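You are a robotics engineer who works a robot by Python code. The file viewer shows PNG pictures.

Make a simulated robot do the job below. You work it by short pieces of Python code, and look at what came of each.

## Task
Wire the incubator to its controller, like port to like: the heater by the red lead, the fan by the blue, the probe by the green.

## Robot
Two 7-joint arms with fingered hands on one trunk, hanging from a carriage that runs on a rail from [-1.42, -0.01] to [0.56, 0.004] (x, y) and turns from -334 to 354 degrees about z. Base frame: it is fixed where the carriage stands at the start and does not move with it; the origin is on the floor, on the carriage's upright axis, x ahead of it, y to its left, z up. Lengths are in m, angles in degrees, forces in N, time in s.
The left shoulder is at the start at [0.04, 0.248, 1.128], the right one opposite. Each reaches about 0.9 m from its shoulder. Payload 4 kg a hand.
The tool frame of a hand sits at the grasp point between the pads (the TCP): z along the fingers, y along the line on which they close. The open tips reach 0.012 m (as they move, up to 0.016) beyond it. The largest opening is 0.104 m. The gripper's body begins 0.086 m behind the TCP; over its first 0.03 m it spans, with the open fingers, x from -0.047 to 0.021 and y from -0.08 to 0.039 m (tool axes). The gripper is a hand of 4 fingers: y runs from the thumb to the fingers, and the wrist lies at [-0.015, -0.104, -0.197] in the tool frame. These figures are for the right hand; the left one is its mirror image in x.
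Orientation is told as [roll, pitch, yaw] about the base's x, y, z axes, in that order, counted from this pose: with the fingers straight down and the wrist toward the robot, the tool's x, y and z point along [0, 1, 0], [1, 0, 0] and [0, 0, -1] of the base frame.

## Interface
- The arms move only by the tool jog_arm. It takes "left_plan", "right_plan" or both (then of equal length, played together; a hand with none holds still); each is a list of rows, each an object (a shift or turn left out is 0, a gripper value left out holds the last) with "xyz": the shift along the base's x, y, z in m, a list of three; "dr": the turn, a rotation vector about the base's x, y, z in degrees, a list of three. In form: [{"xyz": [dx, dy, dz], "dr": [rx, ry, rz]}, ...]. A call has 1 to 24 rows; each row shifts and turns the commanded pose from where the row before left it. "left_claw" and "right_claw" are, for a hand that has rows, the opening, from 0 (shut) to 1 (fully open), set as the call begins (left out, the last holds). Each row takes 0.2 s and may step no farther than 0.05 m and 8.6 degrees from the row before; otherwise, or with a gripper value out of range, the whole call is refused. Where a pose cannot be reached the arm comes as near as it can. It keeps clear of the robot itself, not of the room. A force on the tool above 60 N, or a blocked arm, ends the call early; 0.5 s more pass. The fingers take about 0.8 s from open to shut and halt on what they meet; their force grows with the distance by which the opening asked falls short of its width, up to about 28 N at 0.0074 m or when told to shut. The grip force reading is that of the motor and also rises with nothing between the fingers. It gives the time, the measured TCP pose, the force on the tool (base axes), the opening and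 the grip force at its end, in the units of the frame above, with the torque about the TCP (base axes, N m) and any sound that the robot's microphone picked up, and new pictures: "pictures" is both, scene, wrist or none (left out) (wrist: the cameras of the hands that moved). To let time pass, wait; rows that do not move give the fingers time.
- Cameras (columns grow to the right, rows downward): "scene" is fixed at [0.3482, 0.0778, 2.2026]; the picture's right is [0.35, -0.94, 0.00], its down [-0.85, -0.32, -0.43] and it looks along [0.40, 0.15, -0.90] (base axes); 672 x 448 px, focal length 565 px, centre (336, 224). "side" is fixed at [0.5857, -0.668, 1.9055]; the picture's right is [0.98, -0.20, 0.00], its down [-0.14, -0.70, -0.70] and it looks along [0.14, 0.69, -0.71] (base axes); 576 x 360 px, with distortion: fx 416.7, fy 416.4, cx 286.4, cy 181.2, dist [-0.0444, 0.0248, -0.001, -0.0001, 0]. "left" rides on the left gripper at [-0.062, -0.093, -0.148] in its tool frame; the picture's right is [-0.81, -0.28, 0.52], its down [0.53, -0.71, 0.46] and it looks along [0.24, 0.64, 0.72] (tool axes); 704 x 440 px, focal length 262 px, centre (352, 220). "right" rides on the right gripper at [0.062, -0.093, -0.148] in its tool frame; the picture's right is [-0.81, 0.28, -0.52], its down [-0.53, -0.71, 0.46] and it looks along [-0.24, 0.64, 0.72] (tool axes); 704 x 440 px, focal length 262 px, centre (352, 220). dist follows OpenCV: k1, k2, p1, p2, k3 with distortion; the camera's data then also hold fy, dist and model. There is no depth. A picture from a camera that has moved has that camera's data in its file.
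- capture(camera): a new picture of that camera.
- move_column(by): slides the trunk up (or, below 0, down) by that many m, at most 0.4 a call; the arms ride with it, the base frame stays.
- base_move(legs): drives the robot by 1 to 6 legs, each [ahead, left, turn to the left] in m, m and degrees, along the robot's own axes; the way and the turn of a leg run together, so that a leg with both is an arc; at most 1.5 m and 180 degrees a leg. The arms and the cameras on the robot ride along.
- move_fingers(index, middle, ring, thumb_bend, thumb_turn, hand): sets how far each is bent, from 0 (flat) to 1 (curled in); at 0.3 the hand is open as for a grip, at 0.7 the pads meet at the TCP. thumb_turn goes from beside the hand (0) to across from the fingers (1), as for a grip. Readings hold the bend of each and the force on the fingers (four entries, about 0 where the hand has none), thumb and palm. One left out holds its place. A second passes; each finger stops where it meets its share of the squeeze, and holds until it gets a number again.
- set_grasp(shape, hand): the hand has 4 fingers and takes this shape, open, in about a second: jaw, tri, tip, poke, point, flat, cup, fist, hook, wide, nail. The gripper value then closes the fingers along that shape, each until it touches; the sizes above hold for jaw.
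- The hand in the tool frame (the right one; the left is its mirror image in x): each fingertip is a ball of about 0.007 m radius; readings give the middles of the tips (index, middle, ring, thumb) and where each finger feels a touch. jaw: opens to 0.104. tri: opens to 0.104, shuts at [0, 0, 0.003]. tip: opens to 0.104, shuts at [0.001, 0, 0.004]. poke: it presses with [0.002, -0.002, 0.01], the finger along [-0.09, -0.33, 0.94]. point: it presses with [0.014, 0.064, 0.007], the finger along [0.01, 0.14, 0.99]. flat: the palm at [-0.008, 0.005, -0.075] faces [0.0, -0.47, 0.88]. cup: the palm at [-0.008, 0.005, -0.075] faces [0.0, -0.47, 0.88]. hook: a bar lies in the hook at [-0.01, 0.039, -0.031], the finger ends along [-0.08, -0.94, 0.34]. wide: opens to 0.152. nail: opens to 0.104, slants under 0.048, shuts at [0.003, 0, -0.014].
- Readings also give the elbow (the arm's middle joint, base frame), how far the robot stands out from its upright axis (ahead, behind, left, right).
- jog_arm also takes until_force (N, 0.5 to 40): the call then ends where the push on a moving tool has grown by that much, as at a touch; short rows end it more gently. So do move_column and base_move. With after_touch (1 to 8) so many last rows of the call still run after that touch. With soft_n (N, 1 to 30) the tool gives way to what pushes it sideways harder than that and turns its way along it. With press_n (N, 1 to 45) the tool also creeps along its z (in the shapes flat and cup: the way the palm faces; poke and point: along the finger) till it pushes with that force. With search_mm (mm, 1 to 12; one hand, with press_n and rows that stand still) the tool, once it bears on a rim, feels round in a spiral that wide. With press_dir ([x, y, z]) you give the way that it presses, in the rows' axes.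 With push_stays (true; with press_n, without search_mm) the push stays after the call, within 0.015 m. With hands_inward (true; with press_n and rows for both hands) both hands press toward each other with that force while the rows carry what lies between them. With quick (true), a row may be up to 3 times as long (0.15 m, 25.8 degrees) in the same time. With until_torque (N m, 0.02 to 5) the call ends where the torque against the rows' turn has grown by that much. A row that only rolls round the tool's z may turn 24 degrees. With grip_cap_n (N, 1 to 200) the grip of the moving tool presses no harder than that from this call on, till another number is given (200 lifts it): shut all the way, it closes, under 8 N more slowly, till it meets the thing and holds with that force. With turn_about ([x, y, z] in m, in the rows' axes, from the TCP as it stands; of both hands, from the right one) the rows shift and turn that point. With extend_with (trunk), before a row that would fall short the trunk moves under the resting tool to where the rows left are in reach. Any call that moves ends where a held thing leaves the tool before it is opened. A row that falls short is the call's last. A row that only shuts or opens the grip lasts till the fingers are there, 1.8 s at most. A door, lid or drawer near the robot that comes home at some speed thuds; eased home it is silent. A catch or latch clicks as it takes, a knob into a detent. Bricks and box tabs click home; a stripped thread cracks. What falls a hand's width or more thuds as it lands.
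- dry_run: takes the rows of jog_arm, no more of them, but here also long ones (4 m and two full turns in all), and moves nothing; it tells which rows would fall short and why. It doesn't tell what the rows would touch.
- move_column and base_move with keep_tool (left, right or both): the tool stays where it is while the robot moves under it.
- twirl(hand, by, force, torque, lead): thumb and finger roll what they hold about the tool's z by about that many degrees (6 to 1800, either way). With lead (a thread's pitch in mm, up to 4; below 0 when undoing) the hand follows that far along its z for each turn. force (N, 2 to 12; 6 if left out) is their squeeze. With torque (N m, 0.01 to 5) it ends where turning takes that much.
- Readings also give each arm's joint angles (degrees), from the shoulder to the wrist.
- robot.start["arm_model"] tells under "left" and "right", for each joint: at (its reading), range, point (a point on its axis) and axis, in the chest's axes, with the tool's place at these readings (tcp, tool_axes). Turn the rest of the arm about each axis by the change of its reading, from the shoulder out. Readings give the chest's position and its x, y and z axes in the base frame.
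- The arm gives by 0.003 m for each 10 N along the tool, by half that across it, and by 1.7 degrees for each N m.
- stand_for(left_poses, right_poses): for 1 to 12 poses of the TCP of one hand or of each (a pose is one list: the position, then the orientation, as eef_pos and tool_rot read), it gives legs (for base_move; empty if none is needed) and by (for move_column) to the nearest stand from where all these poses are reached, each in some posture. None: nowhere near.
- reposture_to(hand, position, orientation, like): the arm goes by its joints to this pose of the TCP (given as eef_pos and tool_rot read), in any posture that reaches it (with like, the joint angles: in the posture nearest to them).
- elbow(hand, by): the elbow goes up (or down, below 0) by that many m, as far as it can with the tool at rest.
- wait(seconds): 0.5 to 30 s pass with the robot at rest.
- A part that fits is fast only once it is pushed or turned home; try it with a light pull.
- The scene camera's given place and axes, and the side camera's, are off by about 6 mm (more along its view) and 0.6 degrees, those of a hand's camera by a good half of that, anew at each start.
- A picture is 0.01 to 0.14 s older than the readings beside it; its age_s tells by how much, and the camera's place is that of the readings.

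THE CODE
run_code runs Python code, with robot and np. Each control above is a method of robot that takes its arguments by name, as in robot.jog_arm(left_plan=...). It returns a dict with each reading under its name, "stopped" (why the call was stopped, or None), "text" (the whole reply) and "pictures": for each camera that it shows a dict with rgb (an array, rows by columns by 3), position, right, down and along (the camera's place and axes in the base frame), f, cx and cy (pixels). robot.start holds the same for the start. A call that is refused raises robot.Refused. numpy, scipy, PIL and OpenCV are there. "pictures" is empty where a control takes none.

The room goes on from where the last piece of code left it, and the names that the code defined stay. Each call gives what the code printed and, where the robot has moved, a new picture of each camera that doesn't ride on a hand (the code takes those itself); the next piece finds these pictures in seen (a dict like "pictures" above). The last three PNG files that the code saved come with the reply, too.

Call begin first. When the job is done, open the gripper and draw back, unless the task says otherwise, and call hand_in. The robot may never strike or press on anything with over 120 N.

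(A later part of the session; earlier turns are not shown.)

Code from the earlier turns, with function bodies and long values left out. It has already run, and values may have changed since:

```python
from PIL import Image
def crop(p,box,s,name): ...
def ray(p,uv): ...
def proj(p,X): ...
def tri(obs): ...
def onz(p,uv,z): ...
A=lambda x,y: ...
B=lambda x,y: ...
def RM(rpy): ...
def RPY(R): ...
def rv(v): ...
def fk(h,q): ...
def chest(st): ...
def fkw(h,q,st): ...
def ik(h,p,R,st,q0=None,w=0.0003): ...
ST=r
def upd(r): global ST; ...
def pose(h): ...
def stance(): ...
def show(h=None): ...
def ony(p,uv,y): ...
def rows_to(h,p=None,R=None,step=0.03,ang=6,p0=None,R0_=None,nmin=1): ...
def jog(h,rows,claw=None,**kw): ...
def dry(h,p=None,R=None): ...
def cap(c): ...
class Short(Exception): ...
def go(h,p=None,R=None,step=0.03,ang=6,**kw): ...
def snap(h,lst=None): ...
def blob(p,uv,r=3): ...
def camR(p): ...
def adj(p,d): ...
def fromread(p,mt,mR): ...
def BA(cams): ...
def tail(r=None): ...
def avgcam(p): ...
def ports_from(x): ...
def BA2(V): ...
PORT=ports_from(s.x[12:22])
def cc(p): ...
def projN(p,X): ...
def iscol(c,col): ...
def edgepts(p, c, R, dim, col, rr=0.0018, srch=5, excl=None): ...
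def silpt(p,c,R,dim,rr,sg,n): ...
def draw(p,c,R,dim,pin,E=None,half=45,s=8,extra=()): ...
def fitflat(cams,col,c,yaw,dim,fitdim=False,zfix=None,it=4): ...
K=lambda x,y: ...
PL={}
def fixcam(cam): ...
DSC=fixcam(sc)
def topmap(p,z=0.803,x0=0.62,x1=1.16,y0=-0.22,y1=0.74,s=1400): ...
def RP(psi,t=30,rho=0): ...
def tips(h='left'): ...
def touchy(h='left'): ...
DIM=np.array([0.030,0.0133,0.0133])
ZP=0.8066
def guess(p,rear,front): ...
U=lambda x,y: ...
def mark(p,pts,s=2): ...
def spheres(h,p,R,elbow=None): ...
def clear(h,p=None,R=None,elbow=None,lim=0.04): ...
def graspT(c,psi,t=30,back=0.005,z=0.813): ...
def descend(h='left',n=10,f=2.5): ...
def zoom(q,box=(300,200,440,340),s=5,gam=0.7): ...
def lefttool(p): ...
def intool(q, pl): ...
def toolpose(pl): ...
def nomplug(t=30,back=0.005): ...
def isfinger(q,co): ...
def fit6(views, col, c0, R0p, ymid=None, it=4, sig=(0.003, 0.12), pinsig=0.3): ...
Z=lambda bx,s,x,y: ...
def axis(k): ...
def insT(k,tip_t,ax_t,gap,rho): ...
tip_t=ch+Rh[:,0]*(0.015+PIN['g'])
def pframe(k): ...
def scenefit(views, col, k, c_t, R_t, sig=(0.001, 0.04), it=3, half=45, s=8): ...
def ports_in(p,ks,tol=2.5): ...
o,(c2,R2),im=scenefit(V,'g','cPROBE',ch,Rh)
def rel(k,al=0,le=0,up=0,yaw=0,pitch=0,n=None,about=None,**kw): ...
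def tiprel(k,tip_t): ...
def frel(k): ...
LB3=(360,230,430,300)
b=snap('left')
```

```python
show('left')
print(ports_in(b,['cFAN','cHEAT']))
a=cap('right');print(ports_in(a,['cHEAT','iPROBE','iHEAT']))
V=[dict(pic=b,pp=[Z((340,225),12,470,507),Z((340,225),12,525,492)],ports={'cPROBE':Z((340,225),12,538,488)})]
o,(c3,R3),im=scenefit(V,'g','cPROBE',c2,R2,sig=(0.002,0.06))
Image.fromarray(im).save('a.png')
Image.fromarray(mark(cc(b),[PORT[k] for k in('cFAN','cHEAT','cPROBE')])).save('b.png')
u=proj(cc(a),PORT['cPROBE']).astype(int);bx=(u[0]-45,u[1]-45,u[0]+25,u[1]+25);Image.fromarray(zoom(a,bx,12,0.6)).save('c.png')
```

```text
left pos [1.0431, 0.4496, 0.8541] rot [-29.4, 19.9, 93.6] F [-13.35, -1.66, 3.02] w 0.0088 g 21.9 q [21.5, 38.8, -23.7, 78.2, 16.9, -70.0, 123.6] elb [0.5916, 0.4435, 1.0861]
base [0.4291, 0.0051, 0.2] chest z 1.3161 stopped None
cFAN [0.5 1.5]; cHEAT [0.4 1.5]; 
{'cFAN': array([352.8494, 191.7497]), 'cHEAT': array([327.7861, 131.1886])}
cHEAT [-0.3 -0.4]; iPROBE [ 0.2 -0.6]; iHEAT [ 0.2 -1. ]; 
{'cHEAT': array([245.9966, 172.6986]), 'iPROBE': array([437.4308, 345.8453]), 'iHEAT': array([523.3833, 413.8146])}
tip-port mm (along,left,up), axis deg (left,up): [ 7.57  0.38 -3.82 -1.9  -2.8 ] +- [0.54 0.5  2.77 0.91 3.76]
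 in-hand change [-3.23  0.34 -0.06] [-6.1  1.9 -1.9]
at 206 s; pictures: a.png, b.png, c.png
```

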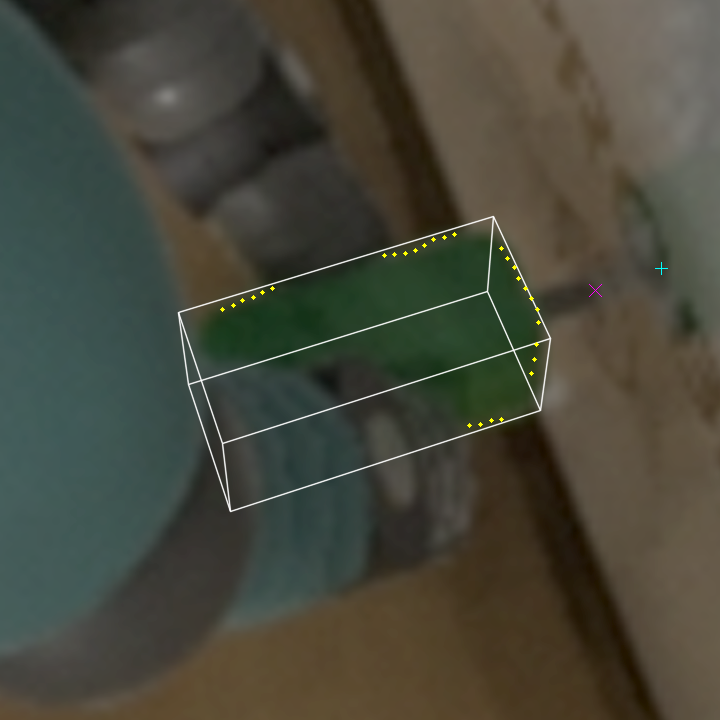

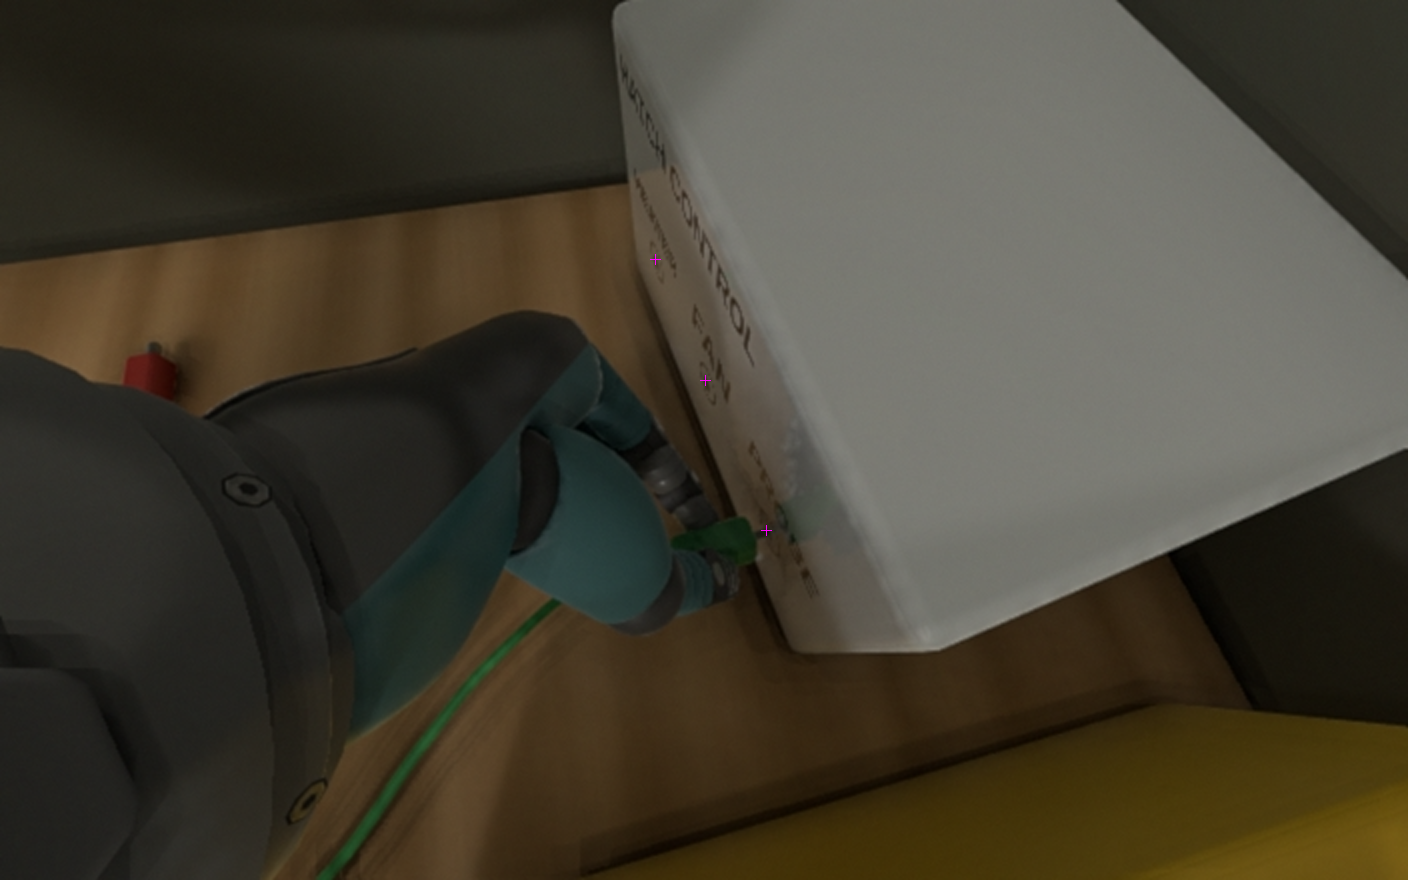

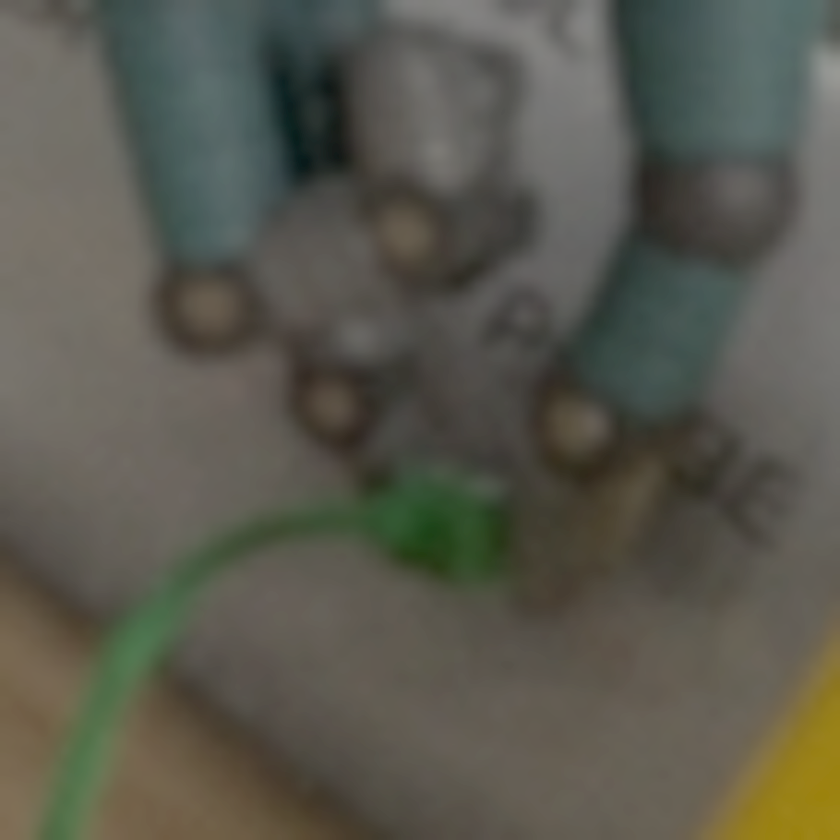

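```python
def st(k,lbl=''):
    print(lbl,tiprel(k,tip_t),frel(k),'grip',ST['left_grasp_force'],'w',ST['left_grip_width'],'tq',ST['left_torque'],[l for l in ST['text'].split('\n') if any(w in l.lower() for w in('sound','click','slip','left the','heard','micro'))])
def w5(): upd(robot.wait(seconds=0.5))
k='cPROBE'
rel(k,up=1.0);st(k);w5();st(k,'up')
for i in range(3):
    rel(k,al=1.5,up=0.2,n=2);st(k);w5();st(k,'push')
    if frel(k)[0]<-19: break
b=cap('left');Image.fromarray(zoom(b,(340,225,430,305),12,0.7)).save('a.png')
```

```text
[10.3 -1.3 -1.4] [-13.    0.7   3. ] grip 22.0 w 0.0088 tq [-0.01, 0.02, 0.03] []
up [10.2 -1.5 -1.5] [-13.4  -0.1   2.8] grip 21.7 w 0.0088 tq [-0.02, 0.02, 0.0] []
 [12.2  0.8 -2.3] [-14.5  -0.9   1.8] grip 21.9 w 0.0088 tq [-0.01, 0.03, 0.0] []
push [12.3  0.7 -2.4] [-14.6  -0.4   2.8] grip 22.0 w 0.0088 tq [0.01, 0.05, 0.0] []
 [12.6  0.8 -2.3] [-15.2  -0.3   2.4] grip 22.2 w 0.0088 tq [-0.02, 0.01, 0.03] []
push [13.3  0.6 -0.4] [-14.5  -0.4   1.9] grip 22.6 w 0.0095 tq [-0.01, 0.03, -0.02] []
 [15.3 -1.9 -0.9] [-11.7  -1.1   2. ] grip 21.8 w 0.009 tq [-0.01, 0.01, 0.0] ['heard: snap']
push [15.3 -2.  -0.9] [-12.2  -1.3   1.8] grip 22.3 w 0.009 tq [-0.03, 0.04, 0.0] []
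at 210 s; pictures: scene, side, a.png
```

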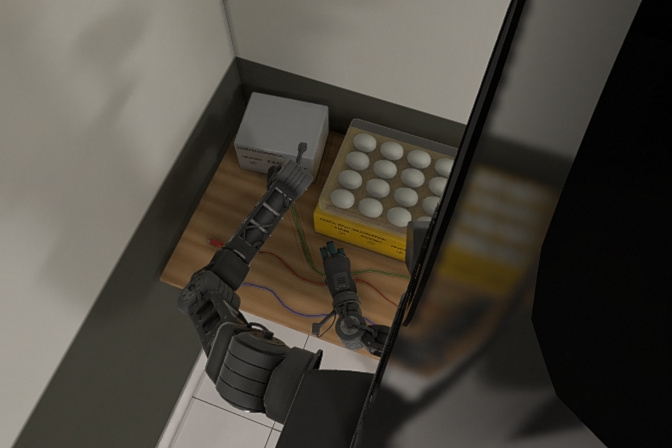

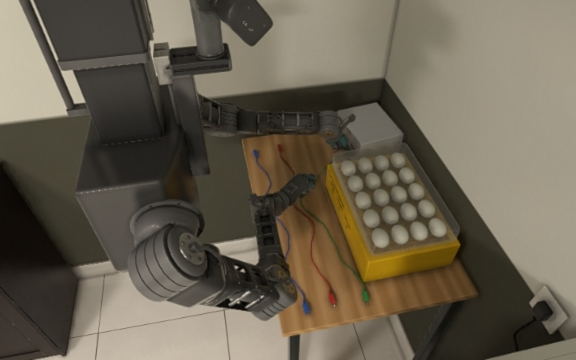

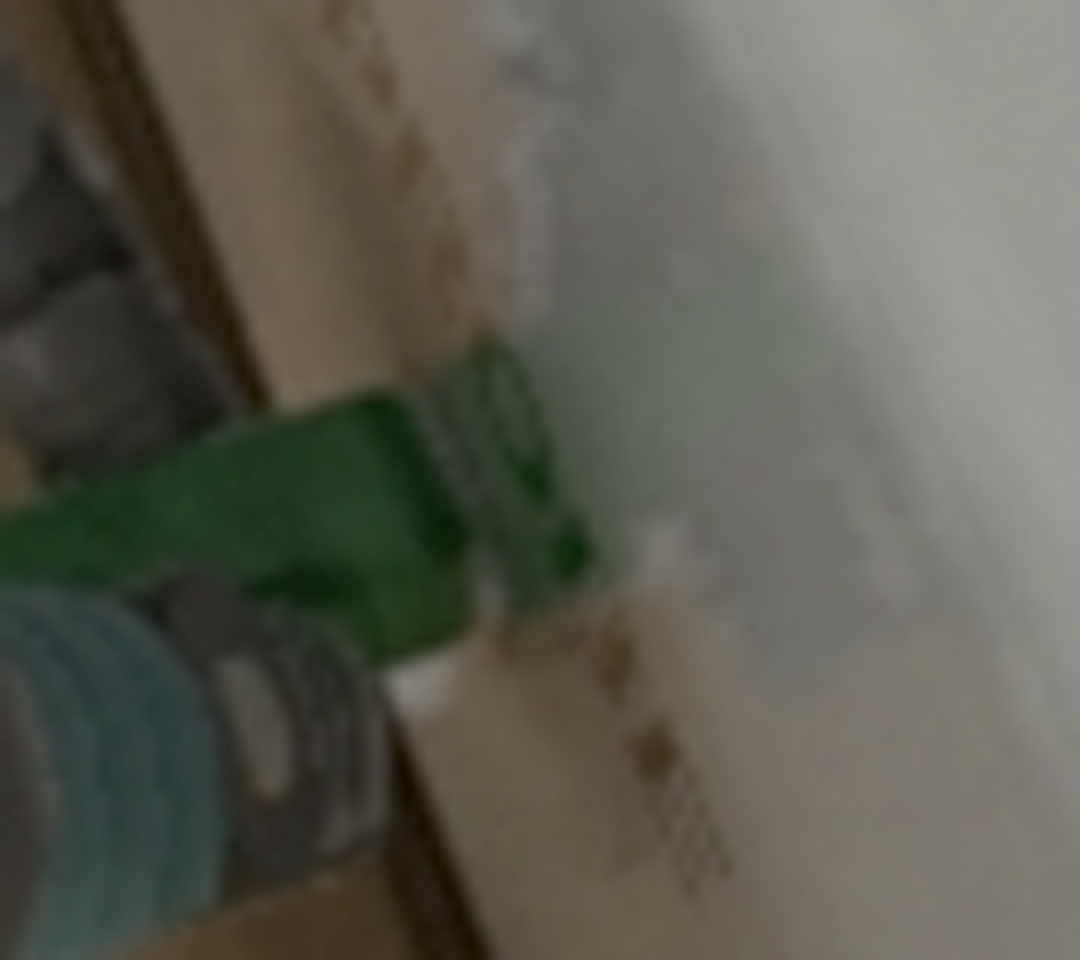

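```python
ims=[]
for i in range(3):
    rel(k,al=1.5,up=0.2,n=2);st(k);w5();st(k,'push')
    if frel(k)[0]<-17: break
ims.append(cap('left'))
def unload(k,target=0.0,it=8):
    for i in range(it):
        f=frel(k);e=f-np.array([target,0,0])
        if abs(e[0])<0.8 and np.abs(e[1:]).max()<1.0: break
        d=np.clip(e*np.array([0.45,0.3,0.3]),-3,3)
        rel(k,*d,n=2);w5()
    st(k,'unloaded to %.1f'%target)
unload(k);ims.append(cap('left'));unload(k,2.5);ims.append(cap('left'));unload(k)
Image.fromarray(np.hstack([zoom(q,(350,240,410,295),9,0.6) for q in ims])).save('a.png')
```

```text
[15.6 -1.8 -1. ] [-13.   -0.6   1.2] grip 21.5 w 0.0089 tq [-0.03, 0.05, -0.03] []
push [15.6 -1.9 -1. ] [-13.3  -1.5   1.3] grip 21.9 w 0.0089 tq [-0.04, 0.0, 0.02] []
 [15.6 -1.8 -1.9] [-16.3  -2.2   4.3] grip 21.8 w 0.0089 tq [-0.06, 0.01, 0.02] []
push [15.6 -1.9 -1.9] [-16.3  -2.1   3.9] grip 22.3 w 0.0089 tq [-0.01, 0.01, -0.02] []
 [17.2 -0.4 -2. ] [-16.   -2.3   2.9] grip 22.0 w 0.009 tq [-0.04, 0.06, 0.04] []
push [17.3 -0.2 -1.9] [-15.8  -2.6   2.9] grip 21.6 w 0.009 tq [-0.02, 0.08, 0.09] []
unloaded to 0.0 [15.4 -1.6 -1.3] [ 0.6 -0.1  0.2] grip 10.5 w 0.0099 tq [0.02, 0.0, -0.01] []
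unloaded to 2.5 [15.  -1.8 -1.4] [ 2.9  0.2 -0.7] grip 22.6 w 0.009 tq [0.01, 0.02, 0.02] []
unloaded to 0.0 [15.6 -1.2 -1.6] [0.6 0.3 0.4] grip 9.8 w 0.009 tq [-0.02, 0.03, 0.0] []
at 230 s; pictures: scene, side, a.png
```

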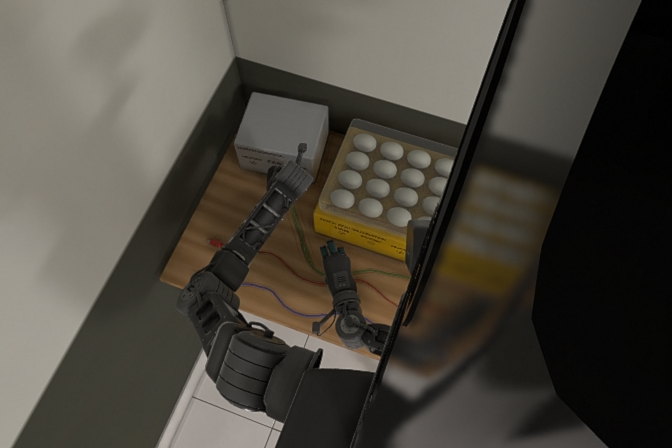

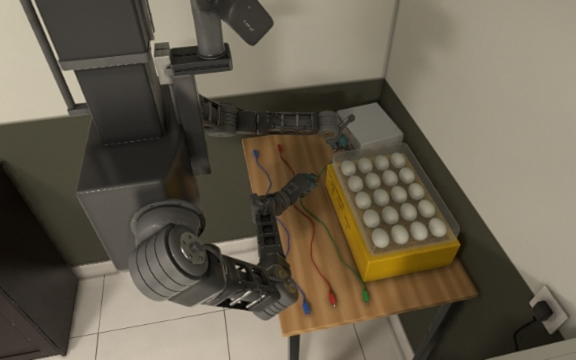

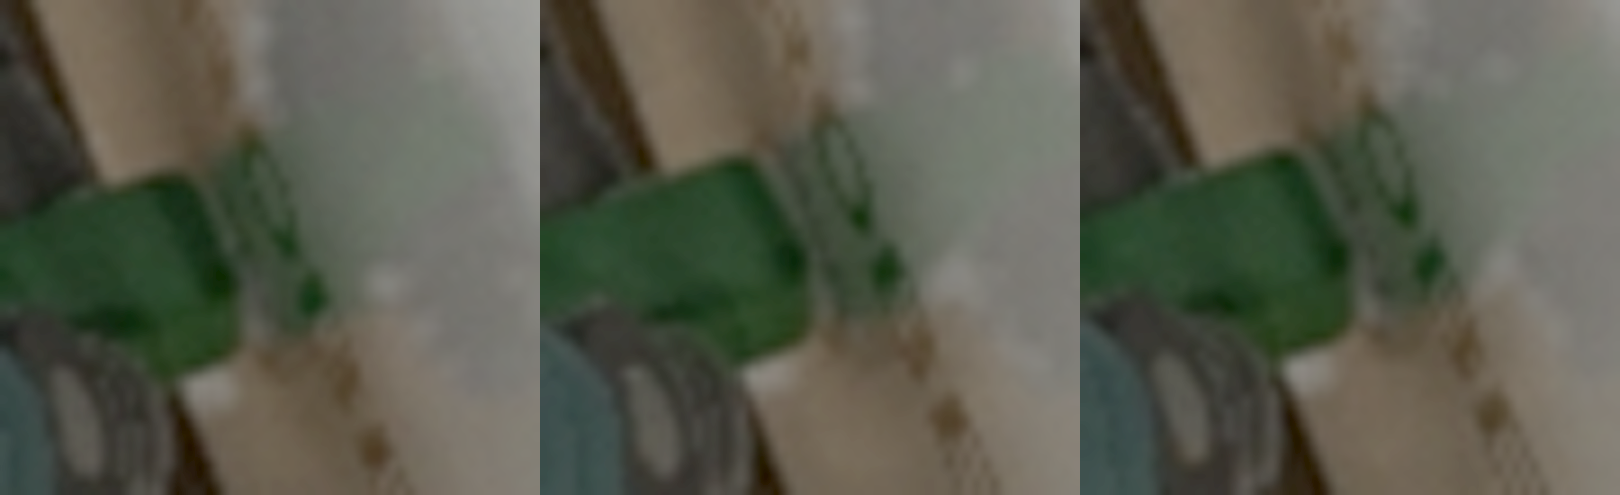

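```python
def release(d=0.05):
    jog('left',[{}]*5,claw=0.27);touchy()
    p,R=pose('left');v=-R[:,2]
    jog('left',[{'xyz':(v*d/6).tolist()}]*6,until_force=3);show('left')
release()
go('left',[0.98,0.52,0.92],RM([-20,0,60]));print(clear('left'))
b=snap('left');a=cap('right')
crop(b,(0,0,704,440),2,'b.png');print(ports_in(b,['cFAN','cHEAT']))
u=proj(cc(b),PORT['cPROBE']).astype(int);bx=(u[0]-70,u[1]-50,u[0]+40,u[1]+50);Image.fromarray(zoom(b,bx,8,0.7)).save('c.png')
```

```text
{'left_force': [-0.8, -0.6, -0.3], 'left_mean force': [0.04, 0.13, 0.27], 'left_torque': [-0.01, 0.02, -0.01], 'left_grip_width': 0.0275, 'left_grasp_force': 0.0, 'left_finger forces': [0.0, 0.0, 0.0, 0.0, 0.1, 0.1], 'left_fingertips': [[0.0, 0.0213, 0.0038], [0.0086, -0.0038, -0.0469], [0.0254, -0.0076, -0.0557], [-0.0003, -0.0219, 0.003]]}
left pos [1.0237, 0.4655, 0.8965] rot [-29.8, 19.9, 93.4] F [0.7, -0.2, 0.5] w 0.0275 g 0.1 q [17.1, 44.6, -19.9, 88.3, 20.7, -74.5, 124.2] elb [0.567, 0.4728, 1.0991]
base [0.4291, 0.0051, 0.2] chest z 1.3149 stopped None
[]
cFAN [ 0.8 -1.1]; cHEAT [ 0.6 -0.9]; 
{'cFAN': array([420.7336, 246.6052]), 'cHEAT': array([367.3734, 223.4294])}
at 236 s; pictures: scene, side, b.png, c.png
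```

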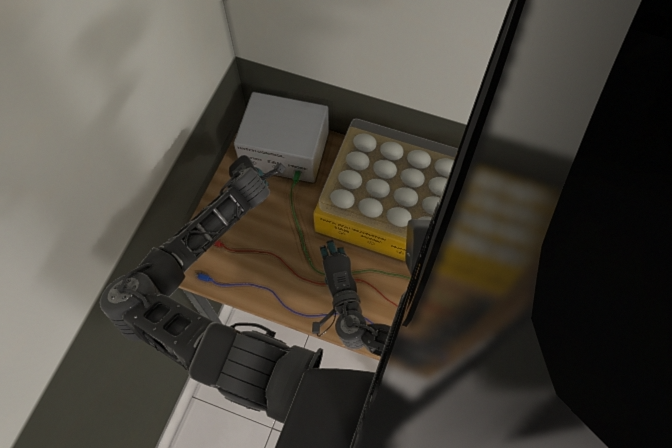

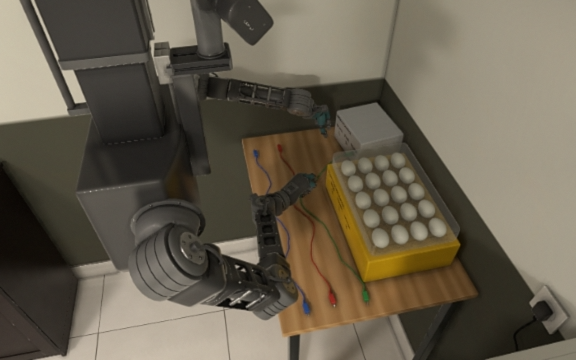

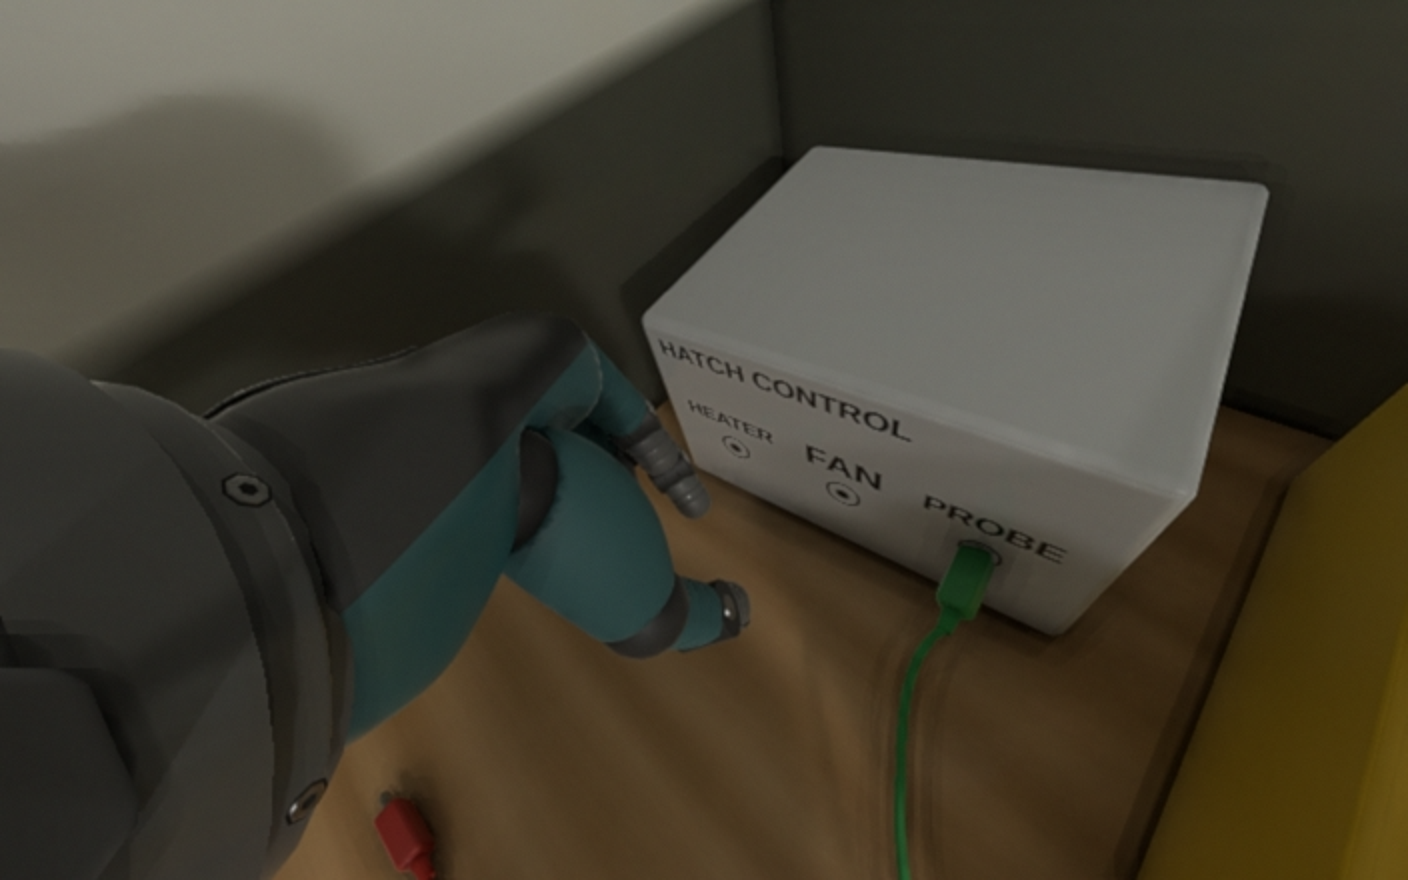

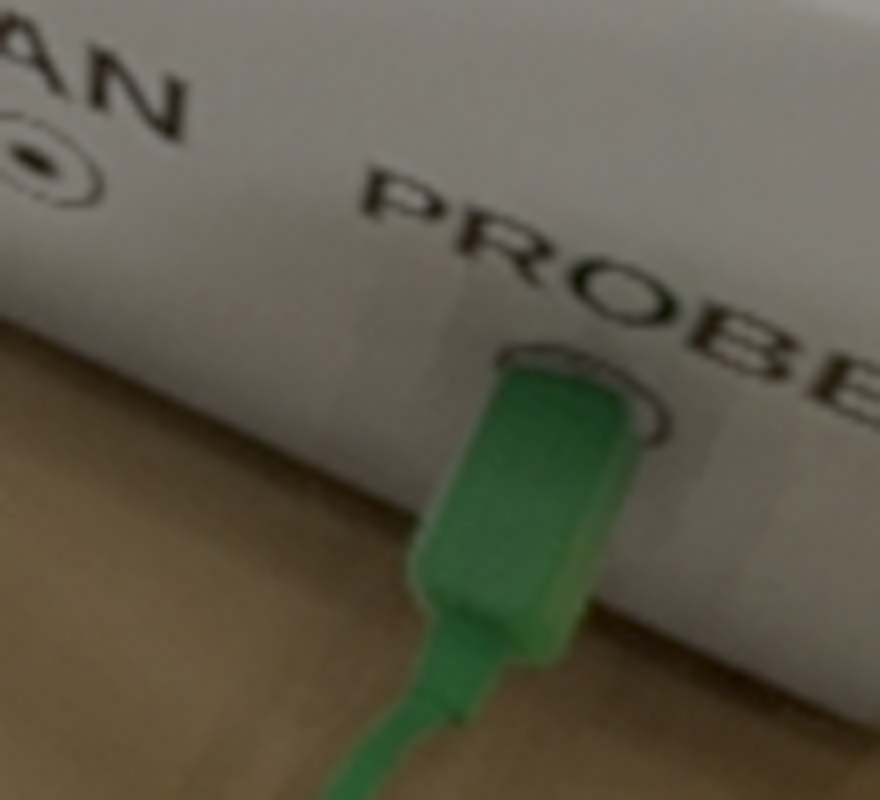

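```python
go('left',[0.90,0.48,0.98],RM([-20,0,40]))
go('right',[0.83,0.15,0.92],[0,-30,25]);go('right',[0.82,-0.05,0.92],[0,-15,10]);go('right',[0.86,-0.14,0.90],[0,-10,0]);show('right')
a=snap('right');b=cap('left')
Image.fromarray(topmap(cc(a))).save('a.png');crop(a,(0,0,704,440),2,'b.png');Image.fromarray(topmap(adj(cap('scene'),DSC))).save('c.png')
```

```text
right pos [0.8629, -0.1392, 0.8999] rot [0.1, -9.6, 0.1] F [0.4, 1.0, 0.9] w 0.0232 g 0.1 q [26.9, 49.6, -68.6, 125.9, -3.1, -73.5, 77.2] elb [0.5833, -0.4724, 1.1152]
base [0.4291, 0.0051, 0.2] chest z 1.3152 stopped None
at 243 s; pictures: scene, side, a.png, b.png, c.png
```

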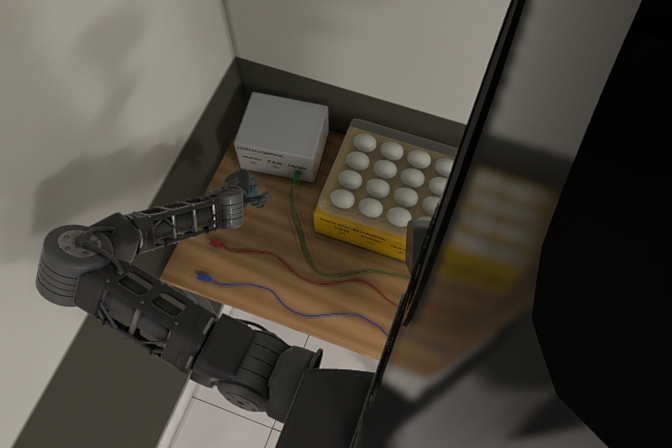

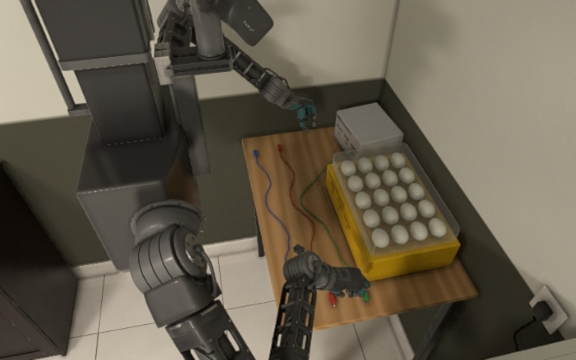

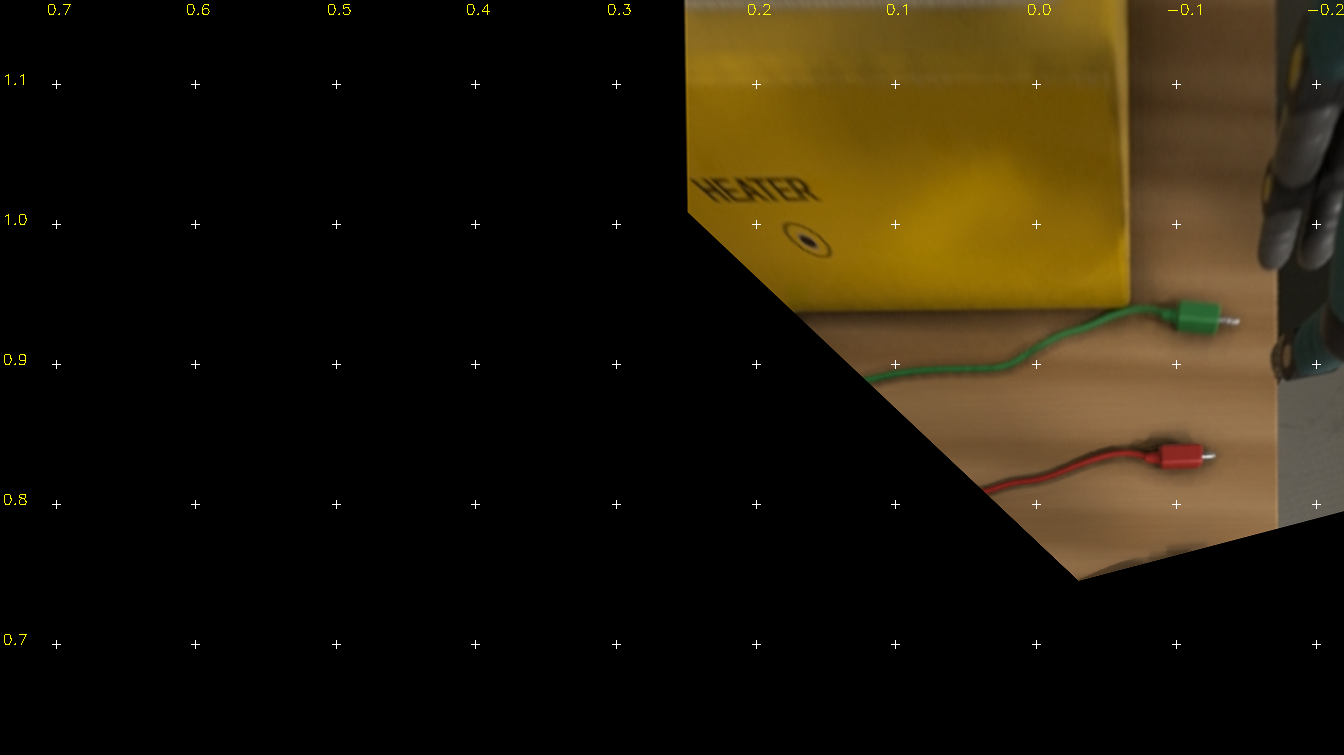

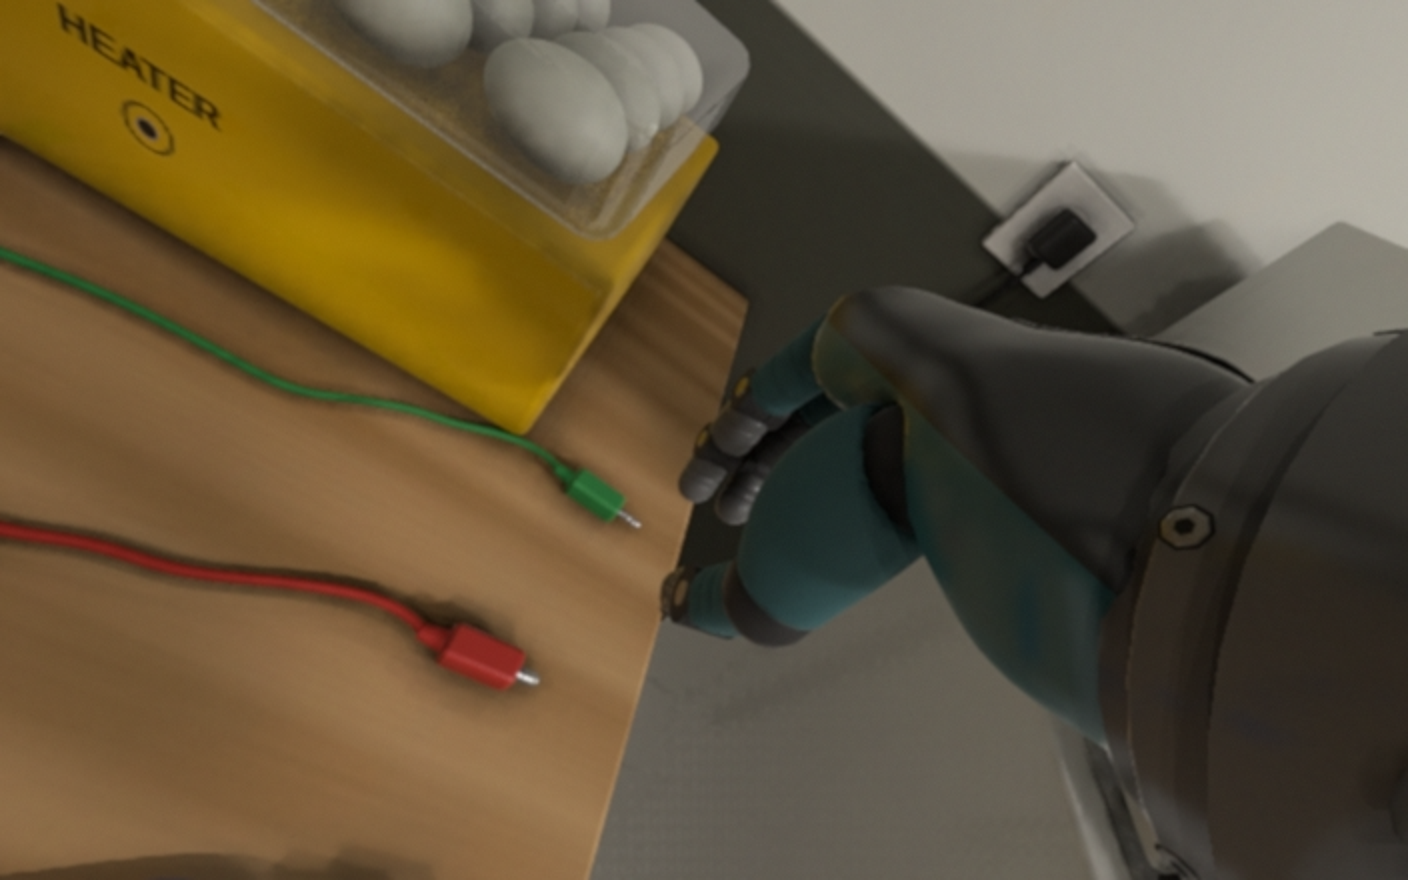

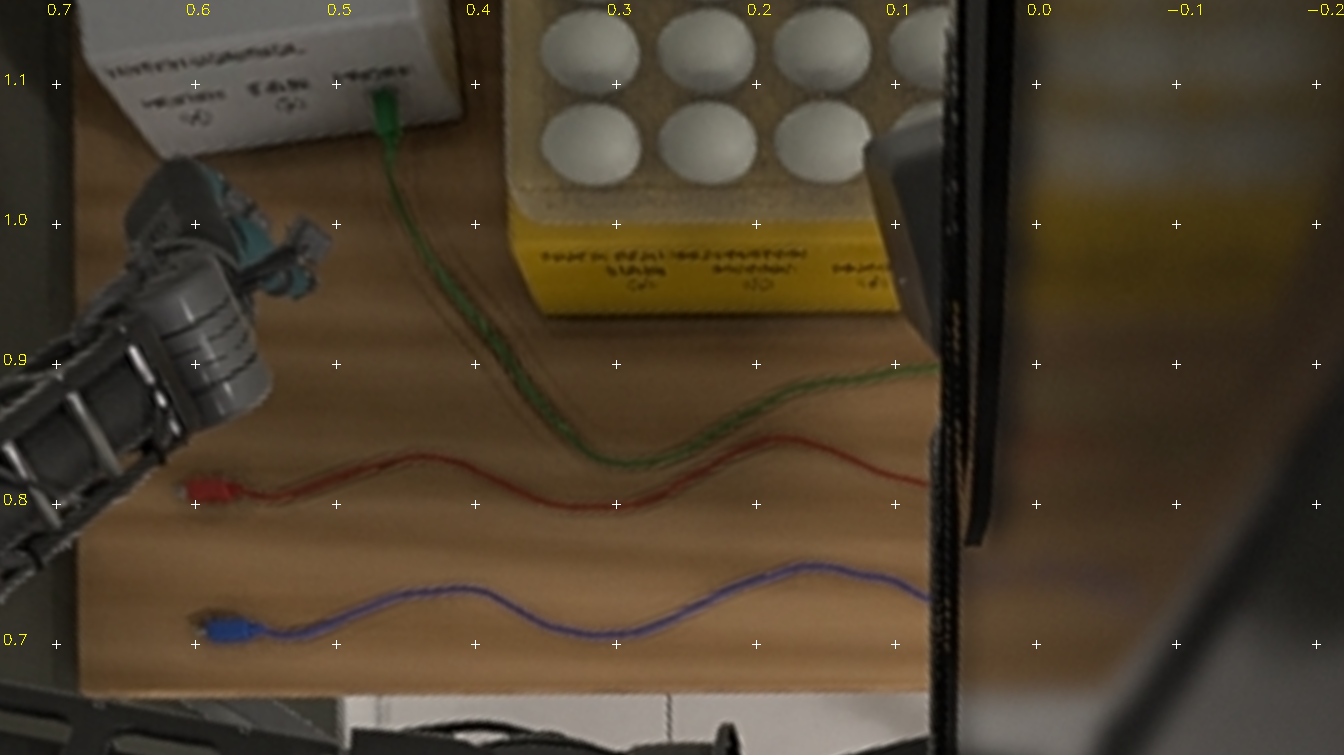

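```python
c,yw,dm,im=fitflat([cc(a)],'g',*PL['gR'],DIM,zfix=ZP);print(c,yw)
upd(robot.set_grasp(shape='tip',hand='right'));jog('right',[{}]*4,claw=0.27,grip_cap_n=12)
Rg=RM([0,0,yw+90]);pg=np.array([c[0],c[1]-0.002,0.84])
print(clear('right',pg-[0,0,0.027],Rg,[0.62,-0.45,1.1]))
go('right',[0.92,-0.125,0.88],Rg,until_force=3);go('right',pg,Rg,until_force=3);show('right')
go('right',pg-[0,0,0.014],Rg,until_force=3);descend('right')
jog('right',[{}]*6,claw=0);touchy('right')
jog('right',[{'xyz':[-0.002,0,0.004]}]*3);touchy('right');tail()
a=cap('right');Image.fromarray(zoom(a,(264,200,404,340))).save('a.png')
```

```text
[ 0.9311 -0.1144  0.8065] -96.7421481552311
[('palm', 'inc', 0.027)]
right pos [0.9294, -0.1159, 0.838] rot [0.2, 0.2, -6.9] F [-0.5, 0.4, -0.9] w 0.0282 g 0.1 q [33.0, 35.4, -67.3, 102.8, 8.6, -72.4, 73.9] elb [0.6307, -0.4111, 1.0882]
base [0.4291, 0.0051, 0.2] chest z 1.3164 stopped None
right pos [0.9324, -0.117, 0.8106] rot [-0.2, 0.1, -6.4] F [-0.4, -0.2, 0.5] w 0.0284 g 0.1 q [31.6, 34.1, -68.0, 98.8, 6.4, -69.0, 74.1] elb [0.631, -0.4049, 1.0817]
base [0.4291, 0.0051, 0.2] chest z 1.3164 stopped stopped in row 9 (right hand): the force on the tool changed by as much as was asked; the commanded pose now lies on the row's line, as far along as the tool got
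{'right_force': [-0.4, -0.2, 0.5], 'right_torque': [0.01, 0.01, -0.01], 'right_grip_width': 0.0284, 'right_grasp_force': 0.1, 'right_finger forces': [0.1, 0.0, 0.0, 0.1, 0.7, 0.0], 'right_fingertips': [[0.0007, 0.0214, 0.0041], [-0.0092, -0.0047, -0.0469], [-0.0252, -0.0071, -0.0546], [0.0004, -0.0217, 0.0034]], 'right_touch': [None, None, None, [0.0032, -0.0257, 0.012]]}
{'right_force': [0.9, -0.8, -0.2], 'right_mean force': [-0.06, -0.13, 0.37], 'right_torque': [0.02, 0.0, 0.0], 'right_grip_width': 0.0115, 'right_grasp_force': 12.2, 'right_finger forces': [10.7, 0.0, 0.0, 0.0, 10.6, 0.0], 'right_fingertips': [[0.0021, 0.0116, 0.0043], [-0.0095, -0.0022, -0.0584], [-0.0253, -0.0049, -0.066], [0.0001, -0.0113, 0.0029]], 'right_touch': [[0.0016, 0.0081, 0.0028], None, None, [0.001, -0.0052, 0.0029]]}
{'right_force': [1.1, -0.5, 0.9], 'right_torque': [-0.02, -0.01, -0.01], 'right_grip_width': 0.0117, 'right_grasp_force': 12.0, 'right_finger forces': [11.2, 0.0, 0.0, 0.0, 11.2, 0.0], 'right_fingertips': [[0.0021, 0.0116, 0.0043], [-0.0095, -0.0022, -0.0584], [-0.0253, -0.0049, -0.066], [0.0012, -0.0112, 0.0032]], 'right_touch': [[0.0022, 0.0081, 0.0029], None, None, [0.0004, -0.0061, 0.0028]]}
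right joints allow a turn about the tool's z of: [80.0, -220.0]
at 258 s; pictures: scene, side, a.png
```

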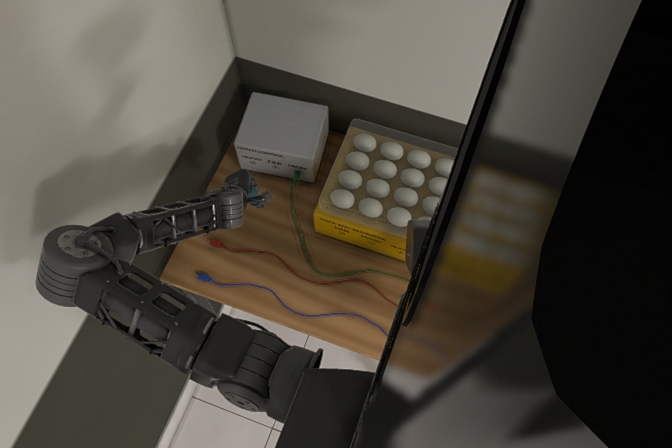

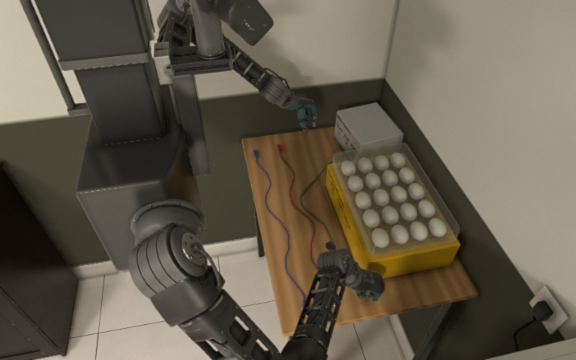

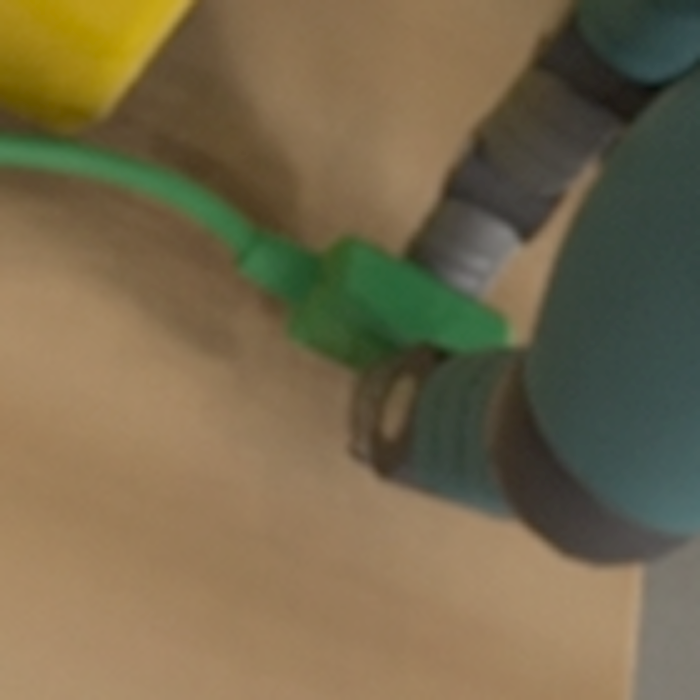

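```python
go('right',[0.88,-0.112,0.822],RM([0,0,20]),step=0.01,ang=4)
descend('right',8)
jog('right',[{}]*5,claw=0.25);jog('right',[{'xyz':[0,0,0.01]}]*5)
go('right',[0.86,-0.18,0.89],[0,-5,10])
a=snap('right');Image.fromarray(topmap(cc(a),z=ZP)).save('a.png');crop(a,(0,0,704,440),2,'b.png')
```

```text
right pos [0.8782, -0.1085, 0.8122] rot [0.2, -0.1, 19.8] F [-0.3, -0.1, 1.2] w 0.0121 g 11.7 q [32.3, 44.0, -73.9, 107.3, 13.0, -52.7, 56.4] elb [0.6125, -0.4495, 1.1083]
base [0.4291, 0.0051, 0.2] chest z 1.3167 stopped stopped in row 8 (right hand): the force on the tool changed by as much as was asked; the commanded pose now lies on the row's line, as far along as the tool got
{'right_force': [-0.3, -0.1, 1.2], 'right_torque': [-0.04, -0.02, 0.0], 'right_grip_width': 0.0121, 'right_grasp_force': 11.7, 'right_finger forces': [11.5, 0.0, 0.0, 0.0, 11.2, 0.0], 'right_fingertips': [[0.0021, 0.0116, 0.0043], [-0.0095, -0.0022, -0.0584], [-0.0253, -0.0049, -0.066], [0.0018, -0.0114, 0.0022]], 'right_touch': [[0.002, 0.0081, 0.0034], None, None, [0.0015, -0.0062, 0.0032]]}
at 267 s; pictures: scene, side, a.png, b.png
```

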